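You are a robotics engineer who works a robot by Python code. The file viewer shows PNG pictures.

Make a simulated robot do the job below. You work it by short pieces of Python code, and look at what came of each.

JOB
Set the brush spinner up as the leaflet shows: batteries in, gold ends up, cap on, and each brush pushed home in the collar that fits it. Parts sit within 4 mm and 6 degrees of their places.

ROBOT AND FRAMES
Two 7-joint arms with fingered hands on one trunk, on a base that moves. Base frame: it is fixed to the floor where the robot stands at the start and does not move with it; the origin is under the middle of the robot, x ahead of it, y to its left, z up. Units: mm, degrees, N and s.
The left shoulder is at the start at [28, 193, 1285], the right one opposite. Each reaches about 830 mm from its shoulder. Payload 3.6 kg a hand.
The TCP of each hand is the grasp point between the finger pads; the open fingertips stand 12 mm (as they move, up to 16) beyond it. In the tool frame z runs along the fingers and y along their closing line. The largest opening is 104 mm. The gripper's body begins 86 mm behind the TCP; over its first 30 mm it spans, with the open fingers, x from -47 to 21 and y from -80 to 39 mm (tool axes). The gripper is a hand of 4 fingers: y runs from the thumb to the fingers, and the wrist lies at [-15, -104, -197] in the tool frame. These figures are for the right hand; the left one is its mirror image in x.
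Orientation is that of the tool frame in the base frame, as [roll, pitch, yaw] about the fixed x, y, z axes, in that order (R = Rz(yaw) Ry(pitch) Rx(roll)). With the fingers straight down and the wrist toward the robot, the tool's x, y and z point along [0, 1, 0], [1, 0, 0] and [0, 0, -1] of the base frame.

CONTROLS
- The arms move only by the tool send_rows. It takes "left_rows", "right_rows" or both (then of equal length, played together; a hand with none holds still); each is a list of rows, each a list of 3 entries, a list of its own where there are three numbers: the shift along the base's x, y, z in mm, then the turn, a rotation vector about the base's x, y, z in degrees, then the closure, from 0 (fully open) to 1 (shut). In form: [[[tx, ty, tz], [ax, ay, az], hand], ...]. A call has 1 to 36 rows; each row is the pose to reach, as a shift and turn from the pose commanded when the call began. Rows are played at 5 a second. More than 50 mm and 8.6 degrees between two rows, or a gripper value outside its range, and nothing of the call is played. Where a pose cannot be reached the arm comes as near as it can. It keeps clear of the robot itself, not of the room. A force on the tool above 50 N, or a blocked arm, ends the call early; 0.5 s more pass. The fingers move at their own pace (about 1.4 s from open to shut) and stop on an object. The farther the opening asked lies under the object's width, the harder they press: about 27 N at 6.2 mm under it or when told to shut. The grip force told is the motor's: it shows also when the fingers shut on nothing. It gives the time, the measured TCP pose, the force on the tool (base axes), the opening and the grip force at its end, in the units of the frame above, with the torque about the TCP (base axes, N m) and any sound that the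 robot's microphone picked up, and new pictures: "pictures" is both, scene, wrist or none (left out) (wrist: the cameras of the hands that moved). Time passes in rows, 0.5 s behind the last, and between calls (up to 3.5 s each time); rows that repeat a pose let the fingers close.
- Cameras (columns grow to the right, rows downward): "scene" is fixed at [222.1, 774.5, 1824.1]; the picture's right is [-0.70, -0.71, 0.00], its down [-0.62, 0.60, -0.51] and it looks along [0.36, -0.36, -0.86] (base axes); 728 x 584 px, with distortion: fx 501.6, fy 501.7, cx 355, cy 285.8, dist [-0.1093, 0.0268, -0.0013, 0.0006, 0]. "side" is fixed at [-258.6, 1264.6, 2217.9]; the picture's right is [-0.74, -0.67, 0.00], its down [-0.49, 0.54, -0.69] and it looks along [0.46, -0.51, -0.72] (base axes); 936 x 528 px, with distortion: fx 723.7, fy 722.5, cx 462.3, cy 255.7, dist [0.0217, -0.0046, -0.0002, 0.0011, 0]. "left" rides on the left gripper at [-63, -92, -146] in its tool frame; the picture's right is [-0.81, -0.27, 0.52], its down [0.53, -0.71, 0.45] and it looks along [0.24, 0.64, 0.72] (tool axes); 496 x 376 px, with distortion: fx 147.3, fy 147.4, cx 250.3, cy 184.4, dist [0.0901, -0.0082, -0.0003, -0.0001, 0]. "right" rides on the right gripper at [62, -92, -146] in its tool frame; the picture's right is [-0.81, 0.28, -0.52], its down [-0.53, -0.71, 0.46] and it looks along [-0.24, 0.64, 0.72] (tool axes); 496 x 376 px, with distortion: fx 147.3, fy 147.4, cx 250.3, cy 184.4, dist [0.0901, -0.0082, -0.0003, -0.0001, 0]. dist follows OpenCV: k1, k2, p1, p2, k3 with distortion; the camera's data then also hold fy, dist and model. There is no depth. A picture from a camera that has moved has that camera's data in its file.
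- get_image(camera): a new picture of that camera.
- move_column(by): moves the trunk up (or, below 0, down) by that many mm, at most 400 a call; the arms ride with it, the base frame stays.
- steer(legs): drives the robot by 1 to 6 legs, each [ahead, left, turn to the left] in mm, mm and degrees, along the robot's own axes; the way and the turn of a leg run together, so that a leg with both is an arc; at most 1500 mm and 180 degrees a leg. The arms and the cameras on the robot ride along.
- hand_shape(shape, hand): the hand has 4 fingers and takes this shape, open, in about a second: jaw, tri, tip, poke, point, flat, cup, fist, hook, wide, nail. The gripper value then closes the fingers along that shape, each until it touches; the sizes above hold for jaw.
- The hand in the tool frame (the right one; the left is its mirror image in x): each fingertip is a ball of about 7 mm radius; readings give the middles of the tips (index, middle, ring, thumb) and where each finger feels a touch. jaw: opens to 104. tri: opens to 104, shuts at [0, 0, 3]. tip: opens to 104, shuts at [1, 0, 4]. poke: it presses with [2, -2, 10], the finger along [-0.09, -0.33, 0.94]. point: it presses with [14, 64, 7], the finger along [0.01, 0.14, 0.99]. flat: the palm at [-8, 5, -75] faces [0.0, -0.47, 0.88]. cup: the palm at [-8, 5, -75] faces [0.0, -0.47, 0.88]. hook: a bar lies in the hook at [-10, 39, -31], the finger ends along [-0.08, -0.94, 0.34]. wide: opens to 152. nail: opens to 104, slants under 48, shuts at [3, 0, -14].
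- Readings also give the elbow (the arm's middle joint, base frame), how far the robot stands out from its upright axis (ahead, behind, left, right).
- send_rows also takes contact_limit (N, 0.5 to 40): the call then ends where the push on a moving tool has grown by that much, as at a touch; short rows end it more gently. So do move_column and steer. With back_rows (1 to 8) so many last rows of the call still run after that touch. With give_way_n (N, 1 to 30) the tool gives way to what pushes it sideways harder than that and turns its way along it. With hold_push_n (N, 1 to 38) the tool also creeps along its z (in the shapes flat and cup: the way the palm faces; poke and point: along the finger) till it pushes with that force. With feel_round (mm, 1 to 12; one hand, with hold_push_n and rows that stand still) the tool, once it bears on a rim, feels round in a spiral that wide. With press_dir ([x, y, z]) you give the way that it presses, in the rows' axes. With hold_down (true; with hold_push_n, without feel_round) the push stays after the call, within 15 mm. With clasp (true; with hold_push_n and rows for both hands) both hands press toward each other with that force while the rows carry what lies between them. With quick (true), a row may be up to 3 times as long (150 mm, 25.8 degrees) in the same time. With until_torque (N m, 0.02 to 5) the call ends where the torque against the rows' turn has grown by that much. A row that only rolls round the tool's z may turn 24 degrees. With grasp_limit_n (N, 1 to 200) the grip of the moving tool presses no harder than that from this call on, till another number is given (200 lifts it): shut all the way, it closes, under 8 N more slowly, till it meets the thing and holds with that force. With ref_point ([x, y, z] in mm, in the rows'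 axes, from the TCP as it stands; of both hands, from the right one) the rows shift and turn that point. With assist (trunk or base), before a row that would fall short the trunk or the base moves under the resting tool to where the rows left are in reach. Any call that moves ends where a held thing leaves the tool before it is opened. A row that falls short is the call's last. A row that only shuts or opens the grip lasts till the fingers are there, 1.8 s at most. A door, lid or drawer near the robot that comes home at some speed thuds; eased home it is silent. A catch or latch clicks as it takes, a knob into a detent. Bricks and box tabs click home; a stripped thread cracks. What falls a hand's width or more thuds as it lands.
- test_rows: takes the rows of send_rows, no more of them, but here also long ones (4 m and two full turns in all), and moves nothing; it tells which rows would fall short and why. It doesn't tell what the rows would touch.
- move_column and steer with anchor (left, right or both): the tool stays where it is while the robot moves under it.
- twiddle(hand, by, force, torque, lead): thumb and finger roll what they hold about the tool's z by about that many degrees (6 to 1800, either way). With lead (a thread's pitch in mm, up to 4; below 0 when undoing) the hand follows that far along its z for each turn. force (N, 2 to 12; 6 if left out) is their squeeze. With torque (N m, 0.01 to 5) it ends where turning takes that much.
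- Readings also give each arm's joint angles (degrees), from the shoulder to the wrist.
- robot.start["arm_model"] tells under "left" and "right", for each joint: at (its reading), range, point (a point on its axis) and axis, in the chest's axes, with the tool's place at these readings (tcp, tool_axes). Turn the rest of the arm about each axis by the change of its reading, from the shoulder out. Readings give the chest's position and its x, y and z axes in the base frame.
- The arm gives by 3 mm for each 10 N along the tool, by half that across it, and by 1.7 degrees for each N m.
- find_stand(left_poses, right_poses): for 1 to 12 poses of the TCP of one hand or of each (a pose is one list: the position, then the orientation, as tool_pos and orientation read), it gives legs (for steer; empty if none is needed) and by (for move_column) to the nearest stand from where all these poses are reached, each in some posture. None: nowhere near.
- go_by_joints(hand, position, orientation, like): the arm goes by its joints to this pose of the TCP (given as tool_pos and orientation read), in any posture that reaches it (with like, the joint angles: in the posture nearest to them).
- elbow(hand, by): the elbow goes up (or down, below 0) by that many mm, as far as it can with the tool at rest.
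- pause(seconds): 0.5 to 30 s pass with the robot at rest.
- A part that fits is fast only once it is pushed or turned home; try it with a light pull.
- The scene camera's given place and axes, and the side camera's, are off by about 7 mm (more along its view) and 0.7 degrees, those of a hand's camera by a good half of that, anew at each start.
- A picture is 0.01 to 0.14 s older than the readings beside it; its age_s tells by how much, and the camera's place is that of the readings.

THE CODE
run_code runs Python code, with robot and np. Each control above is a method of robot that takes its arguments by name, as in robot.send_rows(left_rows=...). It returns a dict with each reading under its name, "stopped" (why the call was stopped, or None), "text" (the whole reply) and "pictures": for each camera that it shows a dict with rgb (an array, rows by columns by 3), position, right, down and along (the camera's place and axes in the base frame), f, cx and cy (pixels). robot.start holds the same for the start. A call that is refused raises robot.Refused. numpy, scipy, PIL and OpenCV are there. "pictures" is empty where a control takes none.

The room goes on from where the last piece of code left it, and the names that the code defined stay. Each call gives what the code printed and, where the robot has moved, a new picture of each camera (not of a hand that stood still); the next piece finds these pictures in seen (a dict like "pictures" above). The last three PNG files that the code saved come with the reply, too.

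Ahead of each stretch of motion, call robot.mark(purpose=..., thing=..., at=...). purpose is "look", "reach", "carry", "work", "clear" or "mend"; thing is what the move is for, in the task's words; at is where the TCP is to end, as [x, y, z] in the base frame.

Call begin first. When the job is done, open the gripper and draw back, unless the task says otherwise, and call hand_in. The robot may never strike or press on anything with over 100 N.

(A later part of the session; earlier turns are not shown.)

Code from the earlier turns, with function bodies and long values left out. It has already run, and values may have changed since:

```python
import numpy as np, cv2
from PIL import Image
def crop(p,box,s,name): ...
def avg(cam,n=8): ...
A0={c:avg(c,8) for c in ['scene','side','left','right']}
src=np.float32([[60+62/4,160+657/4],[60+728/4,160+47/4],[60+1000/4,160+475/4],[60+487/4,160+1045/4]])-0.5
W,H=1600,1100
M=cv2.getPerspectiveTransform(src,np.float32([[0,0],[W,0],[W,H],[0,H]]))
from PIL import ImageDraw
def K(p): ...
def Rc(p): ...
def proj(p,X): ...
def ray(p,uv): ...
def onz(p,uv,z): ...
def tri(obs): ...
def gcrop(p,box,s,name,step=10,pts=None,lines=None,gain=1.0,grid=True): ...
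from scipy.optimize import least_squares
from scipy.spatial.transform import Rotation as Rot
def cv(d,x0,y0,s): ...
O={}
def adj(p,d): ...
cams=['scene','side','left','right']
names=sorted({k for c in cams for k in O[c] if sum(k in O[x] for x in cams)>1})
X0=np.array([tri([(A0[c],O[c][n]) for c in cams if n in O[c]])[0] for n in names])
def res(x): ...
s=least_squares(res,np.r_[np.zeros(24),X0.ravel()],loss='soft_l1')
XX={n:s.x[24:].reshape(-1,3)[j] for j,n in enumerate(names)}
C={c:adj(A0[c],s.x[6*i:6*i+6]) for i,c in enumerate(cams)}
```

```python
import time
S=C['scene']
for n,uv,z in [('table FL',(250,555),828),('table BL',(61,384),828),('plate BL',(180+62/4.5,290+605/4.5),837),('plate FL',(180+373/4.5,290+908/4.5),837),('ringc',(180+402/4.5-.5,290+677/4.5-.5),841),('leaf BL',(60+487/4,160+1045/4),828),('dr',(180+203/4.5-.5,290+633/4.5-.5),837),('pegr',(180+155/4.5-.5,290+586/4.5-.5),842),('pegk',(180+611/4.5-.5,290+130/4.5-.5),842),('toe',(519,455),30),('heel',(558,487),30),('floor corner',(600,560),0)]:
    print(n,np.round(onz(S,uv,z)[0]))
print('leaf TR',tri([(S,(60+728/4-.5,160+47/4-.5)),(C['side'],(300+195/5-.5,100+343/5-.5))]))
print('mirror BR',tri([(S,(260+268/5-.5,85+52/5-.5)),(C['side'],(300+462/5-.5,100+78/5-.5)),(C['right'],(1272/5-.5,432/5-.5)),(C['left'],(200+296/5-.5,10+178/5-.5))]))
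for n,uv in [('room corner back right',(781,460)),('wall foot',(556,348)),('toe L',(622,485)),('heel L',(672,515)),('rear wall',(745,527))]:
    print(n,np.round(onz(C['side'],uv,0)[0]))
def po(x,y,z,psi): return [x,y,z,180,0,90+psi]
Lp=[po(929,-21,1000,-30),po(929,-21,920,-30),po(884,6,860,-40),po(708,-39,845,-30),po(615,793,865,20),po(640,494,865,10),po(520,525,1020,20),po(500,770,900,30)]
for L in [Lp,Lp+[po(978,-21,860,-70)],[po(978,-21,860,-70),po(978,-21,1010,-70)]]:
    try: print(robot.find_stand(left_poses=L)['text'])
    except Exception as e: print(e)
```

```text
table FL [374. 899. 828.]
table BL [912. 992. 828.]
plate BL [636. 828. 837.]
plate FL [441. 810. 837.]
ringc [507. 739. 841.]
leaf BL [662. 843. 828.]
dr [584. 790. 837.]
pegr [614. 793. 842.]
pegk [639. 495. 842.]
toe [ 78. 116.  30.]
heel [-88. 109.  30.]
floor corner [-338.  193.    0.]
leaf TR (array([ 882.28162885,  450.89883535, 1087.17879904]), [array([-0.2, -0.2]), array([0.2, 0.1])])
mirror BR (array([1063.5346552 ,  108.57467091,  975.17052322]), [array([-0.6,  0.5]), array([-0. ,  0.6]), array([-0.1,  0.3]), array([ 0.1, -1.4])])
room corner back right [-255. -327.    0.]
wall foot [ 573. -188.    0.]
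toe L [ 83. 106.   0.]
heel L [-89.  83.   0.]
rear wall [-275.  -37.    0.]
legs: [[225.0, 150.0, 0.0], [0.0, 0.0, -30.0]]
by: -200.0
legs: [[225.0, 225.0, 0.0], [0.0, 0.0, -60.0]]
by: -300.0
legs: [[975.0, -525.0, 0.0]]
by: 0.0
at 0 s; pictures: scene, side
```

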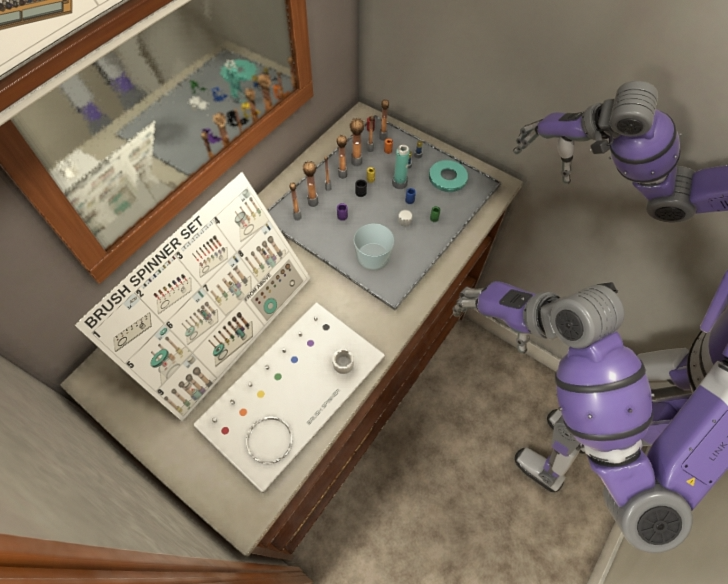

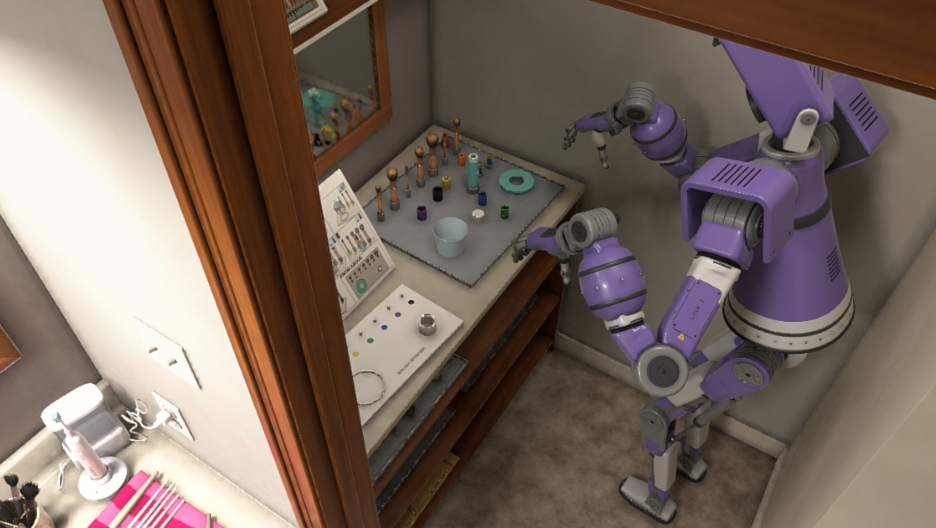

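```python
AM=robot.start['arm_model']
def Rz(a): return Rot.from_euler('z',a,degrees=True).as_matrix()
def Rv(v): return Rot.from_rotvec(np.radians(v)).as_matrix()
def Rrpy(o): return Rot.from_euler('xyz',o,degrees=True).as_matrix()
def rod(a,t):
    Kx=np.array([[0,-a[2],a[1]],[a[2],0,-a[0]],[-a[1],a[0],0]]); return np.eye(3)+np.sin(t)*Kx+(1-np.cos(t))*Kx@Kx
AMN={h:dict(at=np.array(m['at']),pt=np.array(m['point']),ax=np.array(m['axis'])/np.linalg.norm(m['axis'],axis=1)[:,None],tcp=np.array(m['tcp']),R=np.array(m['tool_axes']).T,rg=np.array(m['range'])) for h,m in AM.items()}
def fk(h,q,ch):
    m=AMN[h]; R=ch[1].copy(); t=ch[0].copy(); pts=[];axs=[]
    for i in range(7):
        pts.append(R@m['pt'][i]+t); axs.append(R@m['ax'][i])
        Ri=rod(m['ax'][i],np.radians(q[i]-m['at'][i]))
        t=t+R@(m['pt'][i]-Ri@m['pt'][i]); R=R@Ri
    return R@m['tcp']+t,R@m['R'],np.array(pts),np.array(axs)
def chest(r): return np.array(r['chest position'],float),np.array(r['chest axes'],float).T
def ik(h,p,R,ch,q0,it=80,marg=3):
    m=AMN[h]; q=np.array(q0,float); lo=m['rg'][:,0]+marg; hi=m['rg'][:,1]-marg; q=np.clip(q,lo,hi)
    for k in range(it):
        P_,R_,pts,axs=fk(h,q,ch)
        e=np.r_[p-P_,200*Rot.from_matrix(R@R_.T).as_rotvec()]
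        if np.linalg.norm(e)<0.05: break
        J=np.vstack([np.cross(axs,P_-pts).T,200*axs.T]); free=np.ones(7)
        for _ in range(3):
            Jf=J*free; dq=np.degrees(Jf.T@np.linalg.solve(Jf@Jf.T+100*np.eye(6),e))
            bad=((q<=lo+1e-6)&(dq<0))|((q>=hi-1e-6)&(dq>0))
            if not bad.any(): break
            free[bad]=0
        q=np.clip(q+dq*min(1,15/max(1e-9,abs(dq).max())),lo,hi)
    return q,np.linalg.norm(e),pts
def Rt(psi,tilt=0,roll=0):
    # tool y azimuth psi; tilt>0: fingers point forward (about tool x); roll about tool y
    return Rz(psi)@np.array([[0,1,0],[1,0,0],[0,0,-1.]])@Rv([-tilt,0,0])@Rv([0,roll,0])
ch0=chest(robot.start)
print(fk('left',robot.start['left_joint angles'],ch0)[:3])
def mkch(x,y,z,hd,pitch): return np.array([x,y,z],float),Rz(hd)@Rv([0,pitch,0])
qL=robot.start['left_joint angles']
def chk(ch,poses,h='left'):
    for n,(x,y,z,psi) in poses.items():
        best=None
        for q0 in [[30,30,20,90,0,-80,0],qL,[80,20,0,30,0,-90,0],[60,60,60,60,60,-60,30]]:
            q,e,pts=ik(h,np.array([x,y,z],float),Rt(psi),ch,q0)
            if best is None or e<best[1]-0.1: best=(q,e,pts)
        q,e,pts=best
        print(n,'err %.0f'%e,np.round(q),'elbow',np.round(pts[3]),'d',round(np.linalg.norm(pts[5]-pts[1])))
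poses=dict(red=(978,-21,860,-70),redup=(978,-21,1010,-70),b7=(929,-21,915,-30),b7up=(929,-21,1060,-30),orange=(884,6,860,-40),ring=(708,-39,845,-30),pegr=(615,793,865,20),pegk=(640,494,865,10),pegkup=(640,494,1000,10),sock=(520,525,1020,20),bowl=(507,739,900,30))
for c in [mkch(300,110,1100,-30,25),mkch(350,150,1150,-10,25),mkch(400,130,1150,0,25)]:
    print(c[0]); chk(c,poses)
```

```text
(array([ 326.55600062,  347.85122747, 1059.51039191]), array([[ 1.07353975e-03,  1.00003277e+00,  2.17227158e-03],
       [ 1.00000013e+00, -1.04767093e-03, -4.49384115e-04],
       [-3.92291870e-04,  2.17193141e-03, -1.00003321e+00]]), array([[  27.22      ,  124.        , 1284.916     ],
       [  27.22      ,  192.        , 1284.916     ],
       [   9.22635594,  262.77859795, 1226.28865473],
       [  -6.0203421 ,  438.74406704, 1094.57489237],
       [  78.22167262,  429.75640621, 1140.99351072],
       [ 221.68677679,  362.97780221, 1256.5265257 ],
       [ 254.84501436,  362.99270153, 1212.63455074]]))
[ 300.  110. 1100.]
red err 0 [ 89.  14.  -6.  45.  38. -83. -43.] elbow [697. 189. 987.] d 576
redup err 0 [108.  14.  -7.  38.  36. -94. -40.] elbow [ 712.  176. 1084.] d 587
b7 err 0 [ 78.   7.  -4.  83.   8. -98.   3.] elbow [660. 167. 928.] d 489
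b7up err 0 [ 102.   19.  -24.   74.   30. -105.   17.] elbow [ 714.  197. 1050.] d 516
orange err 0 [ 64.  10.  -2.  97.  17. -98.  -4.] elbow [627. 207. 872.] d 443
ring err 0 [  45.  -11.  -15.  126.  -16. -111.    6.] elbow [491. 144. 815.] d 326
pegr err 0 [-17.  41. 110.  74.  55. -90. -33.] elbow [392. 540. 937.] d 514
pegk err 0 [   2.   18.   88.  141.   52. -112.   -2.] elbow [379. 431. 826.] d 256
pegkup err 0 [ -25.   42.  110.  137.   80. -112.   25.] elbow [379. 551. 961.] d 275
sock err 0 [ -36.   23.  133.  139.   95. -112.   20.] elbow [262. 516. 973.] d 267
bowl err 0 [ -21.   24.  120.  100.   59. -100.  -20.] elbow [309. 502. 911.] d 432
[ 350.  150. 1150.]
red err 12 [ 97. -12. -20.  20.  41. -64. -48.] elbow [ 683.  201. 1113.] d 602
redup err 10 [119. -14.  -4.   5.  31. -72. -47.] elbow [ 687.  207. 1151.] d 601
b7 err 0 [ 79. -15. -19.  67.   3. -85.   7.] elbow [638. 201. 987.] d 533
b7up err 0 [102.  -8. -33.  62.  26. -94.  18.] elbow [ 691.  226. 1094.] d 545
orange err 0 [ 65. -10. -21.  82.  10. -86.  -3.] elbow [604. 235. 925.] d 490
ring err 0 [ 41. -18. -40. 109. -16. -98.  15.] elbow [482. 207. 868.] d 395
pegr err 0 [  3.  38.  79.  93.  52. -89. -25.] elbow [359. 564. 930.] d 456
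pegk err 28 [  17.   12.   56.  141.   38. -112.   -8.] elbow [391. 428. 842.] d 256
pegkup err 30 [   2.   54.   67.  141.   76. -112.   33.] elbow [397. 610. 988.] d 256
sock err 50 [ -27.   37.  111.  141.   98. -109.   24.] elbow [ 251.  577. 1008.] d 256
bowl err 0 [  -6.   25.   95.  116.   56. -100.  -16.] elbow [290. 515. 909.] d 366
[ 400.  130. 1150.]
red err 0 [ 92. -20. -20.  29.  37. -70. -46.] elbow [ 696.  209. 1052.] d 595
redup err 0 [107. -18. -26.  32.  47. -82. -36.] elbow [ 712.  215. 1126.] d 593
b7 err 0 [ 73. -20. -29.  75.   5. -89.   8.] elbow [651. 203. 969.] d 511
b7up err 0 [106.  -7. -51.  71.  43. -92.  30.] elbow [ 724.  261. 1109.] d 523
orange err 0 [ 60. -15. -29.  89.   9. -89.  -4.] elbow [608. 227. 911.] d 469
ring err 0 [ 33. -20. -51. 114. -19. -99.  13.] elbow [476. 196. 861.] d 375
pegr err 0 [ 10.  42.  69.  90.  53. -89. -28.] elbow [372. 553. 934.] d 465
pegk err 27 [  17.   13.   52.  141.   42. -112.  -12.] elbow [395. 414. 842.] d 256
pegkup err 30 [  10.   54.   59.  141.   78. -112.   28.] elbow [392. 591. 981.] d 256
sock err 41 [ -21.   40.  105.  141.   99. -110.   19.] elbow [255. 546. 994.] d 256
bowl err 0 [  -1.   30.   88.  113.   56. -100.  -20.] elbow [306. 503. 912.] d 380
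at 0 s; pictures: none, as the robot has not moved
```

```python
st=robot.start
def rowto(h,st,p,R,g):
    p0=np.array(st[h+'_tool_pos']); R0=Rrpy(st[h+'_orientation'])
    return [list(map(float,np.array(p)-p0)),list(map(float,np.degrees(Rot.from_matrix(R@R0.T).as_rotvec()))),g]
for x in [620,660,700,740,780,820,860,900,950]:
    r=robot.test_rows(left_rows=[rowto('left',st,[x,193,860],Rt(0),0)])
    print(x,r['text'])
print(r.keys())
crop(A0['side'],(560,130,900,528),3,'a.png')
crop(A0['scene'],(480,200,728,584),3,'b.png')
```

```text
620 every row is in reach
left fingertips at the last pose, as now bent (base frame): [[678.0, 186.0, 857.0], [679.0, 203.0, 856.0], [680.0, 220.0, 860.0], [561.0, 192.0, 858.0]]
660 every row is in reach
left fingertips at the last pose, as now bent (base frame): [[718.0, 186.0, 857.0], [719.0, 203.0, 856.0], [720.0, 220.0, 860.0], [601.0, 192.0, 858.0]]
700 left hand would fall short: row 1 (row 1: the arm is stretched; short by 10.0 mm and 0.0 degrees; the last pose is in reach with the trunk moved by -100.0 mm; with assist the robot looks for a place from which the rows are in reach)
left fingertips at the last pose, as now bent (base frame): [[758.0, 186.0, 857.0], [759.0, 203.0, 856.0], [760.0, 220.0, 860.0], [641.0, 192.0, 858.0]]
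740 left hand would fall short: row 1 (row 1: the arm is stretched; short by 49.0 mm and 0.0 degrees; the last pose is in reach with the trunk moved by -200.0 mm; with assist the robot looks for a place from which the rows are in reach)
left fingertips at the last pose, as now bent (base frame): [[798.0, 186.0, 857.0], [799.0, 203.0, 856.0], [800.0, 220.0, 860.0], [681.0, 192.0, 858.0]]
780 left hand would fall short: row 1 (row 1: the arm is stretched; short by 90.0 mm and 0.0 degrees; the last pose is in reach with the trunk moved by -150.0 mm; with assist the robot looks for a place from which the rows are in reach)
left fingertips at the last pose, as now bent (base frame): [[838.0, 186.0, 857.0], [839.0, 203.0, 856.0], [840.0, 220.0, 860.0], [721.0, 192.0, 858.0]]
820 left hand would fall short: row 1 (row 1: the arm is stretched; short by 130.0 mm and 0.0 degrees; no clear posture reaches the last pose from here; it does with the base 100.0 mm ahead and 0.0 to the left and the trunk moved by -150.0; with assist the robot looks for a place from which the rows are in reach)
left fingertips at the last pose, as now bent (base frame): [[878.0, 186.0, 857.0], [879.0, 203.0, 856.0], [880.0, 220.0, 860.0], [761.0, 192.0, 858.0]]
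860 left hand would fall short: row 1 (row 1: the arm is stretched; short by 169.0 mm and 0.0 degrees; no clear posture reaches the last pose from here; it does with the base 100.0 mm ahead and 0.0 to the left and the trunk moved by -300.0; with assist the robot looks for a place from which the rows are in reach)
left fingertips at the last pose, as now bent (base frame): [[918.0, 186.0, 857.0], [919.0, 203.0, 856.0], [920.0, 220.0, 860.0], [801.0, 192.0, 858.0]]
900 left hand would fall short: row 1 (row 1: the arm is stretched; short by 209.0 mm and 0.0 degrees; no clear posture reaches the last pose from here; it does with the base 200.0 mm ahead and 0.0 to the left and the trunk moved by -150.0; with assist the robot looks for a place from which the rows are in reach)
left fingertips at the last pose, as now bent (base frame): [[958.0, 186.0, 857.0], [959.0, 203.0, 856.0], [960.0, 220.0, 860.0], [841.0, 192.0, 858.0]]
950 left hand would fall short: row 1 (row 1: the arm is stretched; short by 259.0 mm and 0.0 degrees; no clear posture reaches the last pose from here; it does with the base 200.0 mm ahead and 0.0 to the left and the trunk moved by -300.0; with assist the robot looks for a place from which the rows are in reach)
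left fingertips at the last pose, as now bent (base frame): [[1008.0, 186.0, 857.0], [1009.0, 203.0, 856.0], [1010.0, 220.0, 860.0], [891.0, 192.0, 858.0]]
dict_keys(['stopped', 'text', 'left hand would fall short', 'left fingertips at the last pose, as now bent (base frame)', 'pictures'])
at 0 s; pictures: scene, side, a.png, b.png
```

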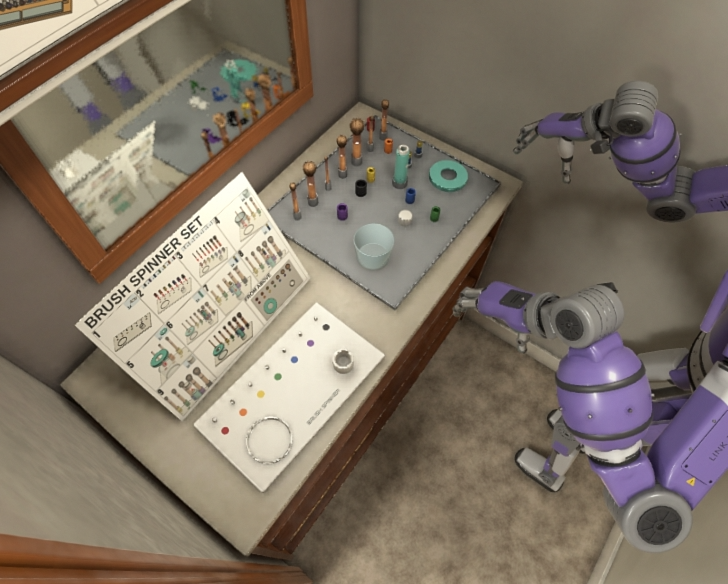

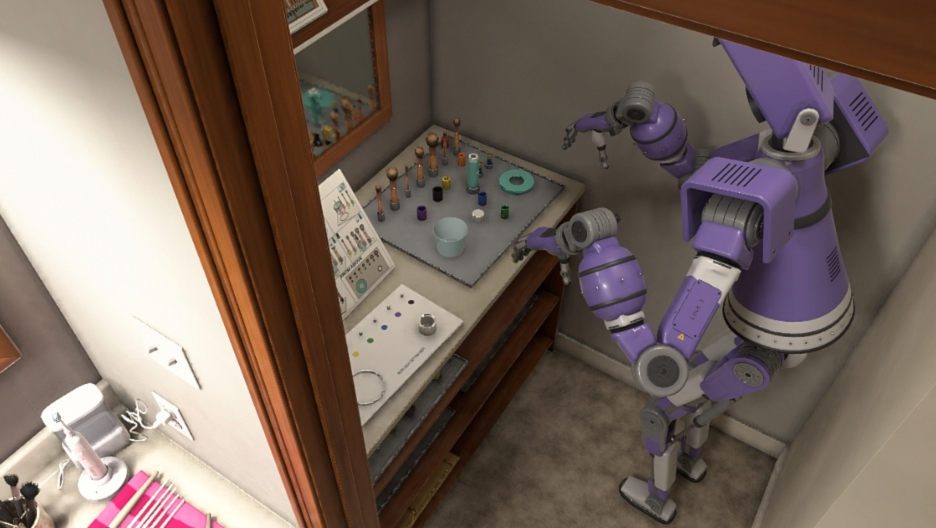

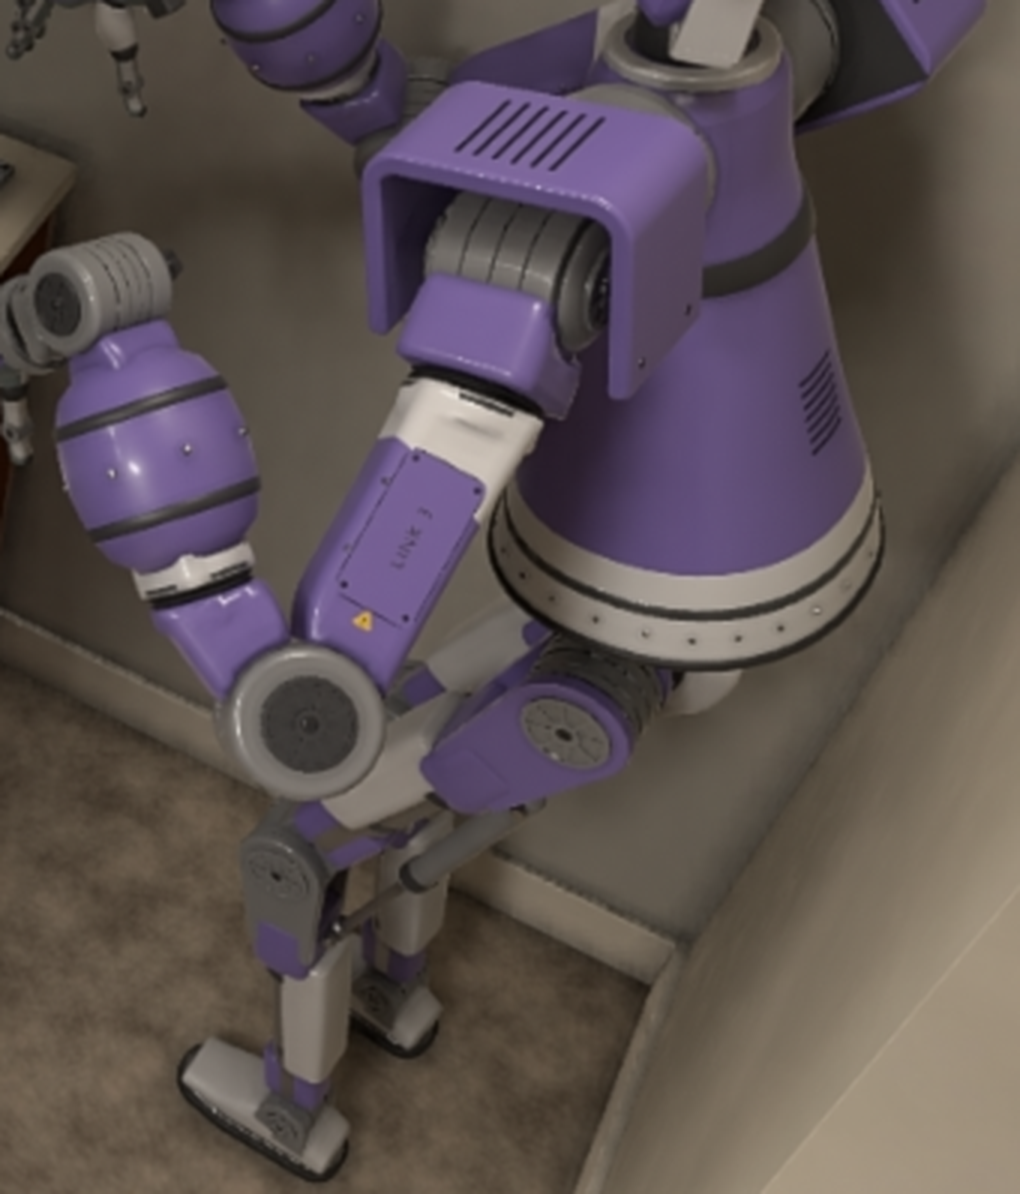

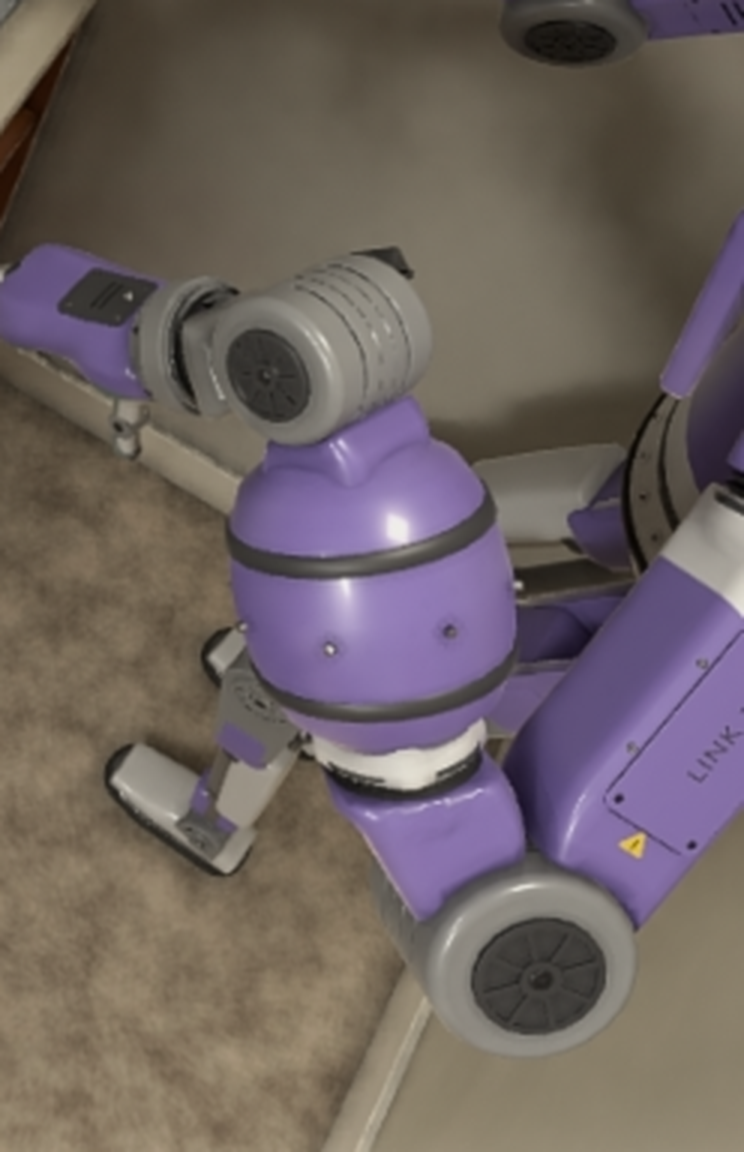

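```python
def toolpose(st,h): return np.array(st[h+'_tool_pos'],float),Rrpy(st[h+'_orientation'])
def tlines(p,st,h):
    t,R=toolpose(st,h); L=[]
    for z in [0,-25,-50,-75,-100,-125,-150]:
        L.append(proj(p,np.array([[0,-75,z],[0,75,z]])@R.T+t))
    for y in [-75,-50,-25,0,25,50,75]:
        L.append(proj(p,np.array([[0,y,0],[0,y,-150]])@R.T+t))
    return L
ims=[]
for c,h,box in [('scene','right',(505,70,665,210)),('side','right',(545,60,705,200)),('side','left',(495,185,655,325)),('scene','left',(445,250,605,390))]:
    t,R=toolpose(st,h)
    ims.append(gcrop(C[c],box,5,None,pts=proj(C[c],np.array(st[h+'_fingertips'])@R.T+t),lines=tlines(C[c],st,h) if c=='side' and h=='right' else None,gain=1.3))
def tile(ims,n,name):
    w=max(i.width for i in ims);h=max(i.height for i in ims); m=(len(ims)+n-1)//n
    T=Image.new('RGB',(w*n,h*m))
    for k,i in enumerate(ims): T.paste(i,((k%n)*w,(k//n)*h))
    T.save(name)
tile(ims,2,'a.png')
gcrop(A0['right'],(200,110,440,300),6,'b.png',gain=1.3)
```

```text
at 0 s; pictures: a.png, b.png
```

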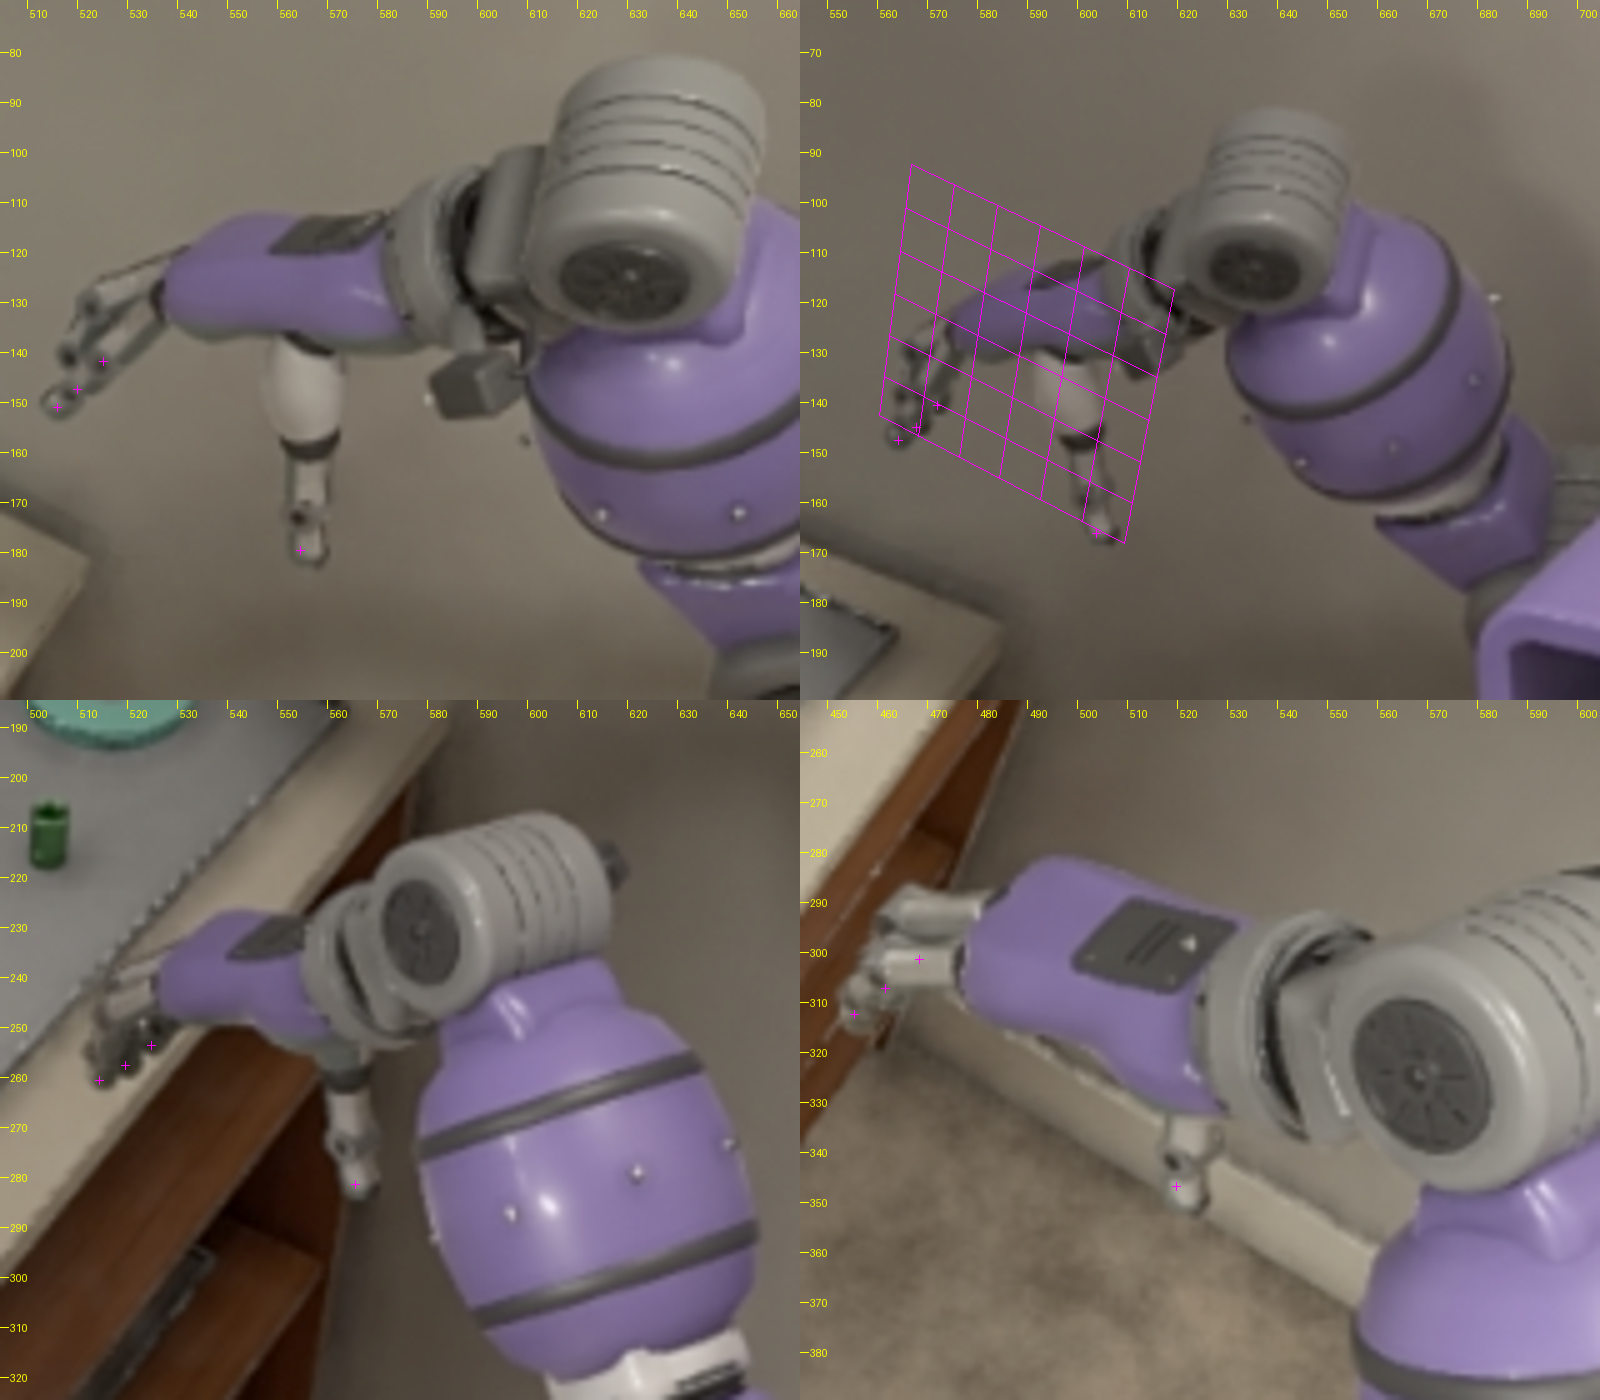

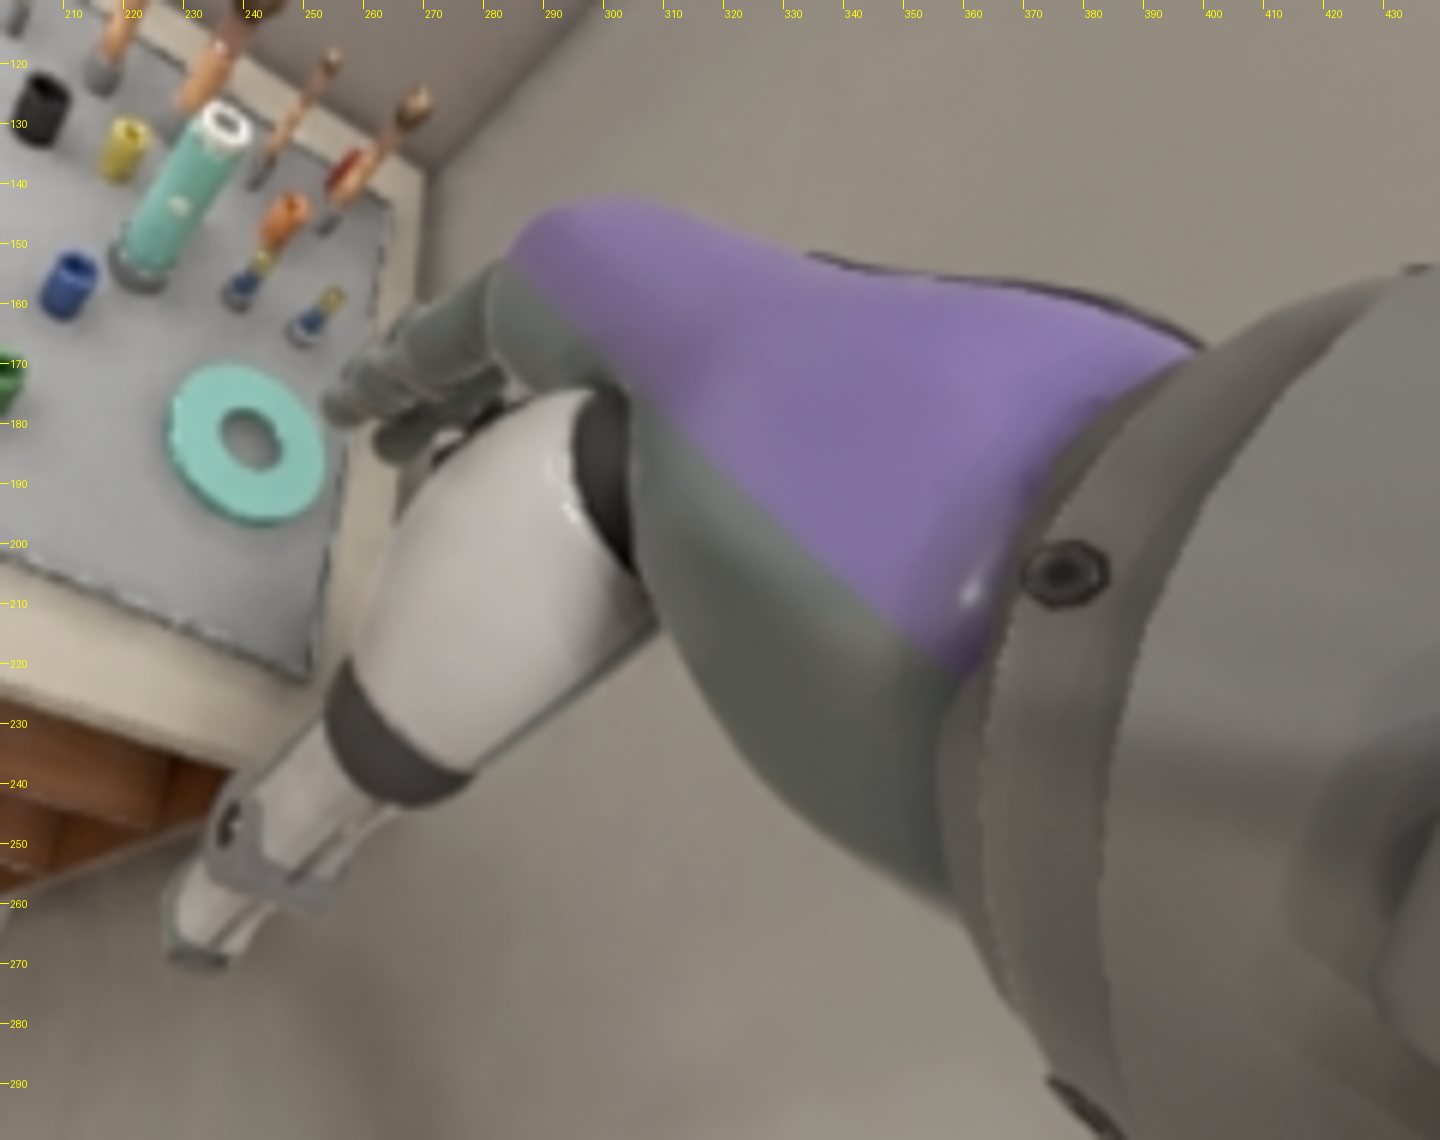

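```python
robot.mark(purpose='reach',thing='red collar',at=[978,-21,860])
r=robot.hand_shape(shape='tri',hand='left')
st=robot.hand_shape(shape='tri',hand='right')
print(st['text'])
ims=[]
A1={c:avg(c,4) for c in ['scene','side','left','right']}
DC={c:s.x[6*i:6*i+6].copy() for i,c in enumerate(cams)}
for c,h,box in [('scene','right',(505,70,665,210)),('side','right',(545,60,705,200)),('side','left',(495,185,655,325)),('scene','left',(445,250,605,390))]:
    t,R=toolpose(st,h); p=adj(A1[c],DC[c])
    ims.append(gcrop(p,box,5,None,pts=proj(p,np.array(st[h+'_fingertips'])@R.T+t),gain=1.3))
tile(ims,2,'a.png')
```

```text
clock: 1.8
left_tool_pos: [326.5, 349.3, 1058.7]
left_orientation: [-180.0, 0.0, 90.1]
left_ft_force: [-0.3, -0.2, -0.6]
left_ft_torque: [0.01, -0.04, 0.0]
left_width: 102.0
left_gripper_force: 0.1
left_shape: tri
left_fingertips: [[-8.7, 58.4, 2.4], [8.9, 59.7, 4.3], [24.9, -7.1, -54.9], [-0.9, -60.2, 2.1]]
left_joint angles: [-3.2, 49.1, 34.7, 140.1, 55.7, -91.6, 19.9]
left_elbow: [-4.6, 439.1, 1094.7]
right_tool_pos: [476.7, -4.1, 1080.1]
right_orientation: [180.0, 0.0, 90.1]
right_ft_force: [-0.1, 0.4, -0.2]
right_ft_torque: [-0.01, 0.03, -0.03]
right_width: 102.0
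right_gripper_force: 0.0
right_shape: tri
right_fingertips: [[9.0, 59.0, 3.0], [-9.5, 58.7, 4.2], [-25.0, -7.2, -49.9], [0.4, -59.2, 2.4]]
right_joint angles: [52.8, -3.6, -31.1, 111.5, -2.3, -115.1, 30.2]
right_elbow: [242.4, -162.1, 1057.4]
trunk travel left (down, up): [-507.0, 29.0]
robot x, y, heading: [0.9, -0.8, -0.1]
stands out: [553.0, 260.0, 515.0, 260.0]
chest position: [7.8, -0.6, 1289.7]
chest axes: [[0.971, 0.0, -0.2392], [0.0, 1.0, 0.0], [0.2392, 0.0, 0.971]]
at 2 s; pictures: scene, side, a.png
```

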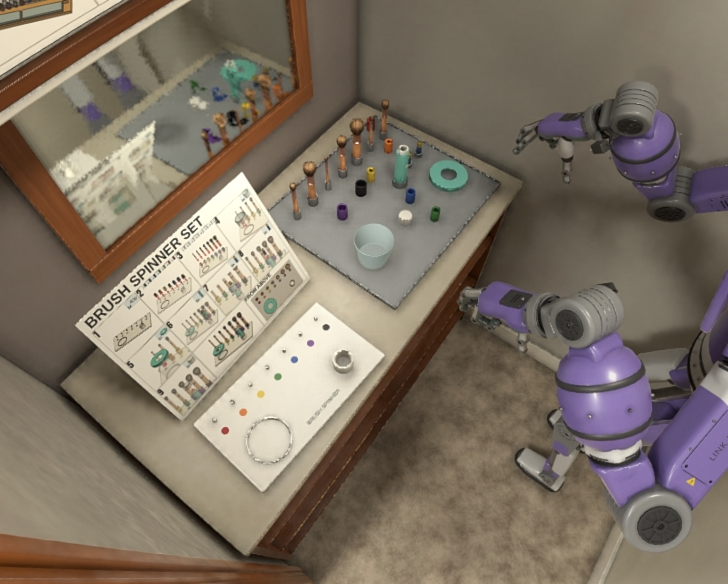

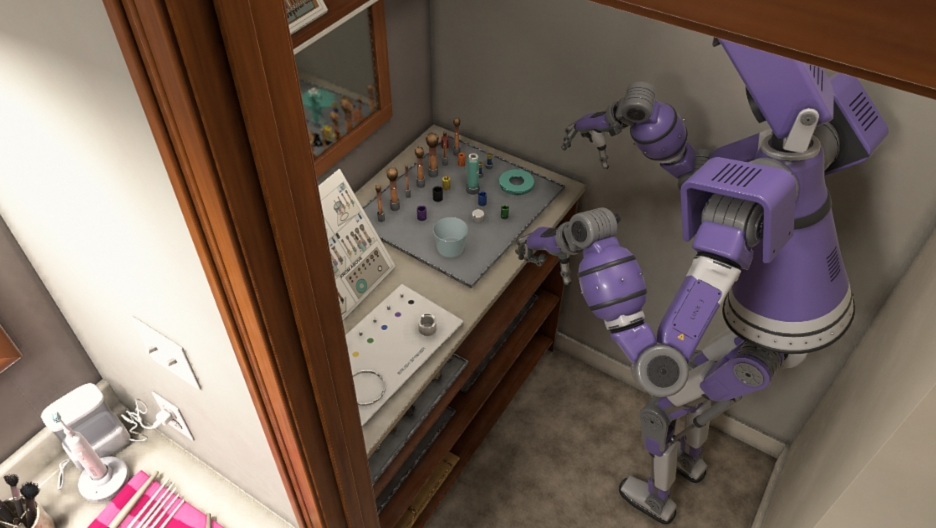

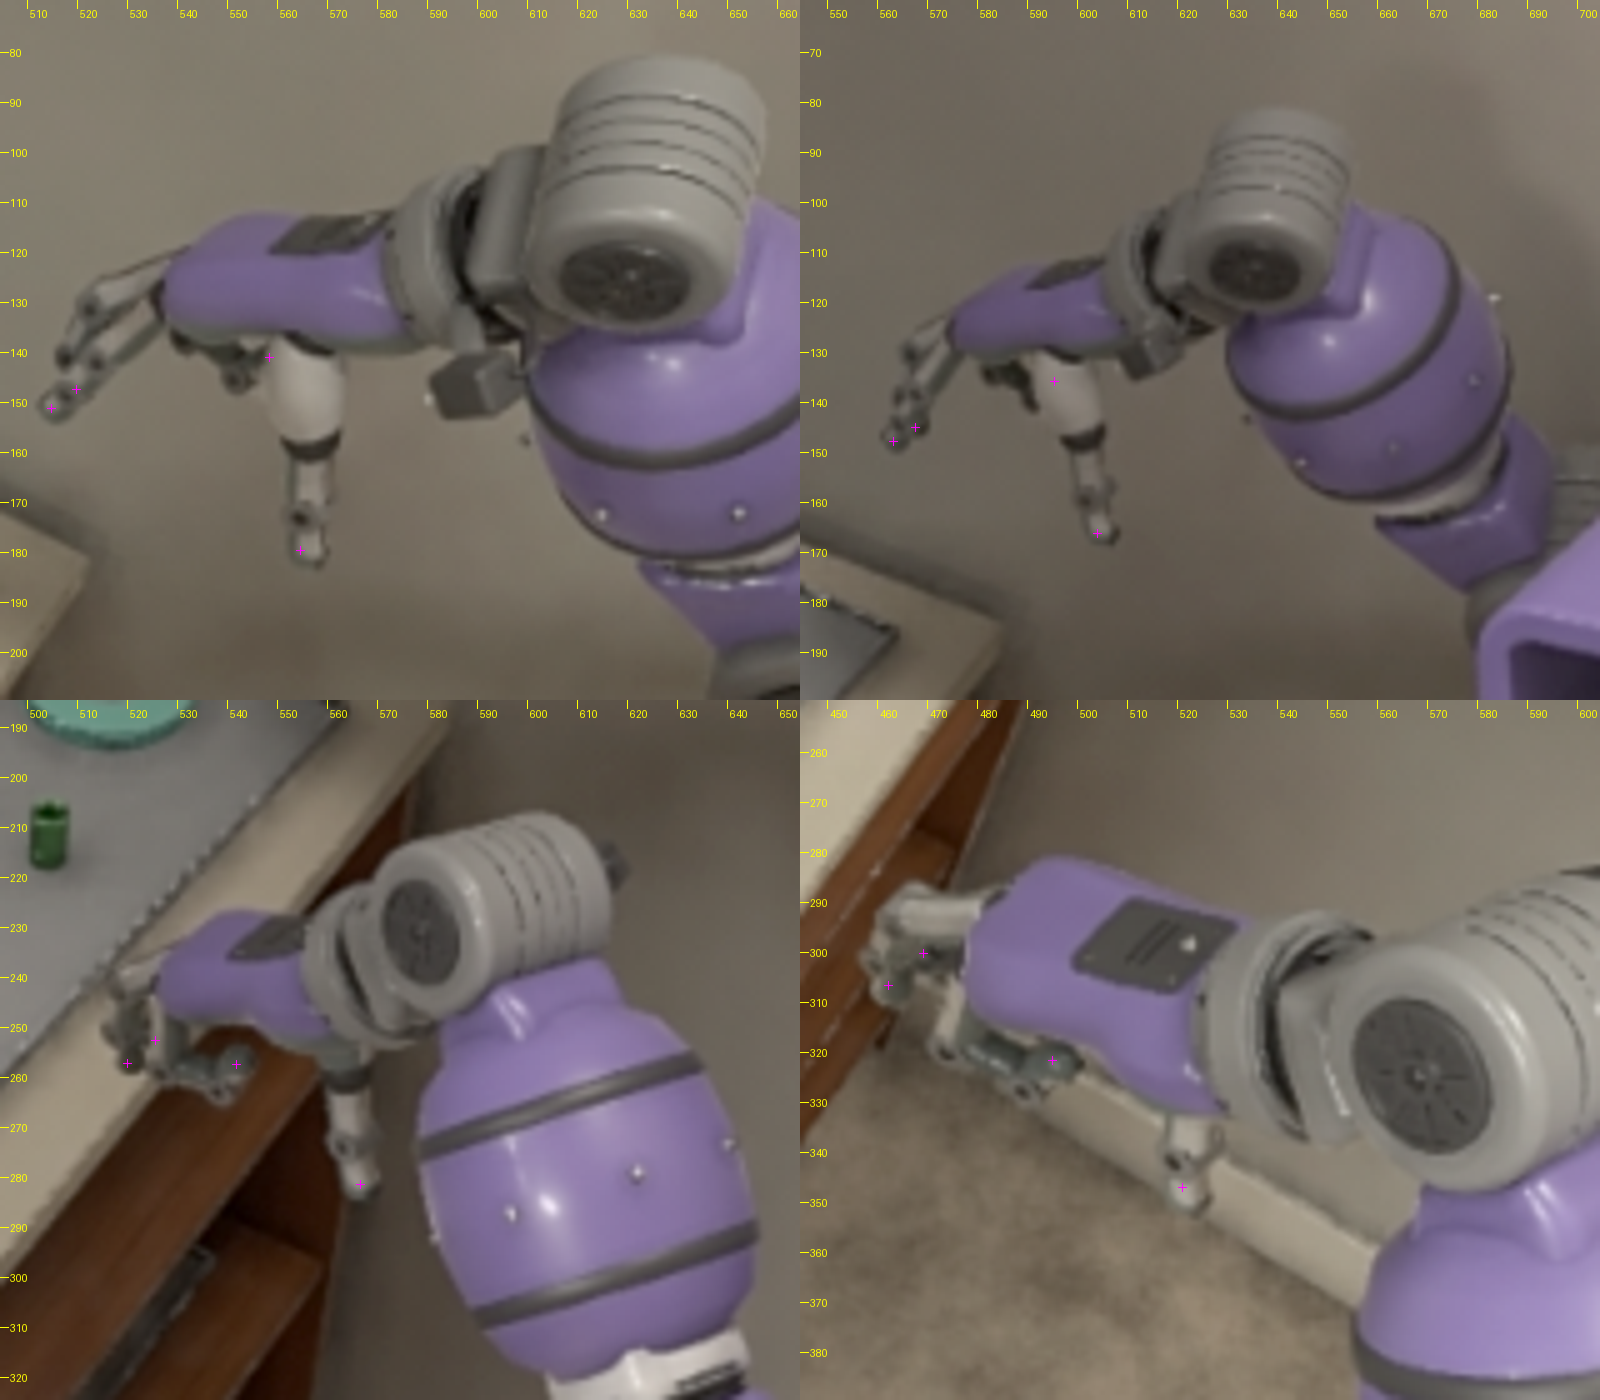

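```python
def arm_sweep(h,p,R,ch,n=24):
    # analytic-ish: list of IK solutions for several seeds
    sols=[]
    sg=1 if h=='left' else 1
    for q0 in [[50,0,-30,110,0,-100,30],[30,30,20,90,20,-90,0],[80,20,0,40,0,-80,0],[40,60,-40,100,-40,-80,0],[70,60,-70,90,60,-80,-30],[70,60,70,90,-60,-80,30],[20,50,-50,120,-60,-90,0]]:
        q,e,pts=ik(h,np.array(p,float),R,ch,q0,it=60,marg=4)
        sols.append((e,q,pts))
    return sols
def basech(bx,by,hd,col):
    pitch=13.8+(-col)*0.10; cx=7.8+(-col)*0.36
    return np.array([bx,by,0])+Rz(hd)@np.array([cx,0,1289.7+col]),Rz(hd)@Rv([0,pitch,0])
q,e,pts=ik('right',np.array([476.8,-4.1,1080.1]),Rt(0),ch0,st['right_joint angles'],marg=0); print(q,e)
PR=dict(orange=(884,6,860,-83),orangeup=(884,6,1000,-83),yellow=(845,114,860,-15),purple=(808,252,860,0),blue=(725,93,860,-20),green=(644,92,860,-20),greenup=(644,120,940,-10),b1=(885,334,915,7),b7=(929,-21,915,-10),b7up=(900,-10,1000,-10),pegk=(640,494,865,20),pegkup=(640,494,990,20),pego=(619,743,865,30),pegrup=(615,793,990,30),bowl=(668,284,890,0),bowlp=(507,739,930,50),sock=(520,525,1020,40),cap=(690,151,845,-10))
def rep(h,ch,PR):
    out=[]
    for n,(x,y,z,psi) in PR.items():
        so=arm_sweep(h,(x,y,z),Rt(psi),ch); ok=[s_ for s_ in so if s_[0]<0.5]
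        if ok: b=ok[0]; out.append('%s d%d q%s E%s'%(n,np.linalg.norm(b[2][5]-b[2][1]),np.round(b[1]).astype(int),np.round(b[2][3]).astype(int)))
        else: out.append('%s FAIL %.0f'%(n,min(s_[0] for s_ in so)))
    print('\n'.join(out))
for b in [(200,390,30,0),(170,380,30,-100),(160,340,45,-60)]:
    ch=basech(*b); print(b,'shoulder',np.round(fk('right',q,ch)[2][1])); rep('right',ch,PR)
```

```text
[  52.38412304   -4.46891314  -30.50798475  111.43866618   -3.37919224
 -115.           29.23831315] 0.04127312776615214
(200, 390, 30, 0) shoulder [ 320.  237. 1285.]
orange d596 q[ 58  37  16  27 -24 -73  82] E[ 581  163 1129]
orangeup d558 q[ 61  32  33  55 -39 -93  60] E[ 586  184 1128]
yellow d490 q[ 17  37  18  82  17 -65  28] E[ 453   90 1042]
purple d446 q[ 17  32   6  96  14 -69  30] E[ 443  115 1024]
blue d397 q[ -9  32  29 109  15 -69  40] E[ 341   46 1038]
green d340 q[-26  28  31 123  14 -66  47] E[ 266   23 1063]
greenup d287 q[-17  21  42 134  23 -83  25] E[ 277   59 1030]
b1 d499 q[ 41  27  -2  79  14 -72  20] E[ 525  191 1052]
b7 d590 q[ 47  51  18  35  33 -53 -11] E[ 555   86 1143]
b7up d540 q[ 35  51  30  64  30 -73  -1] E[ 524   63 1122]
pegk d379 q[ 20  16 -26 113  -6 -82  39] E[408 202 986]
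pegkup d322 q[  31   13  -23  127   -1 -107   33] E[ 453  243 1001]
pego d539 q[ 48 -13 -40  64 -12 -71  44] E[ 439  405 1049]
pegrup d543 q[ 63 -19 -40  62  -6 -84  44] E[ 462  457 1113]
bowl d315 q[ -2  29   4 128   5 -82  43] E[ 356   80 1016]
bowlp d460 q[ 42 -10 -49  91  -4 -85  31] E[ 420  380 1025]
sock FAIL 4
cap d368 q[-15  32  21 116  13 -65  42] E[ 320   37 1043]
(170, 380, 30, -100) shoulder [ 320.  244. 1182.]
orange d567 q[ 65  39  20  51 -23 -91  70] E[ 573  156 1020]
orangeup d553 q[ 87  29  41  58 -58 -94  46] E[ 616  221 1082]
yellow d453 q[ 32  38  27  94  18 -82  22] E[473  98 950]
purple d403 q[ 33  32  14 107  17 -88  23] E[466 133 928]
blue d351 q[  9  30  41 120  20 -90  28] E[368  70 925]
green d285 q[  0  18  49 135  20 -92  24] E[293  91 910]
greenup FAIL 5
b1 d472 q[ 59  28   3  88  14 -89  16] E[550 207 972]
b7 d571 q[ 59  55  21  48  30 -69  -7] E[ 555   77 1059]
b7up d537 q[ 57  57  27  65  29 -86  -3] E[ 548   65 1063]
pegk d325 q[  37   14  -21  126   -2 -102   32] E[437 239 891]
pegkup d302 q[  81   41  -51  131   40 -111   72] E[ 604  190 1062]
pego d498 q[ 62 -13 -37  79 -10 -88  38] E[452 421 959]
pegrup d528 q[ 83 -19 -38  69   0 -97  42] E[ 485  477 1051]
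bowl d262 q[  19   26   14  140   12 -105   32] E[395 124 902]
bowlp d429 q[  59  -14  -44  100   -2 -102   28] E[435 421 950]
sock FAIL 12
cap d312 q[  2  28  35 129  21 -87  29] E[335  65 925]
(160, 340, 45, -60) shoulder [ 330.  238. 1223.]
orange d566 q[ 43  46  36  51 -18 -89  75] E[ 570  145 1043]
orangeup d542 q[ 67  40  51  63 -51 -96  49] E[ 610  210 1085]
yellow d456 q[ 10  38  42  93  19 -76  28] E[463  79 988]
purple d408 q[ 14  34  27 106  17 -80  30] E[460 107 970]
blue d357 q[ -9  24  52 119  19 -81  35] E[352  50 973]
green d295 q[ -9   5  60 133  16 -84  22] E[274 105 945]
greenup FAIL 6
b1 d471 q[ 41  36  15  88  16 -83  20] E[ 545  186 1001]
b7 d566 q[ 24  59  47  51  35 -64  -3] E[ 547   63 1080]
b7up d525 q[ 22  57  58  70  30 -83  -1] E[ 540   57 1076]
pegk d339 q[ 26  20 -12 123  -3 -95  40] E[442 208 932]
pegkup d301 q[  43  -16   11  131  -30 -110   -6] E[376 399 958]
pego d511 q[ 57  -4 -28  75 -11 -82  42] E[454 409 992]
pegrup d531 q[ 74 -10 -26  68  -9 -93  40] E[ 468  472 1067]
bowl d271 q[  0  25  25 138  10 -95  40] E[382  87 953]
bowlp d439 q[ 53  -4 -35  98  -3 -96  31] E[437 402 978]
sock FAIL 15
cap d322 q[-16  23  43 126  18 -77  38] E[327  37 983]
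at 2 s; pictures: none, as the robot has not moved
```

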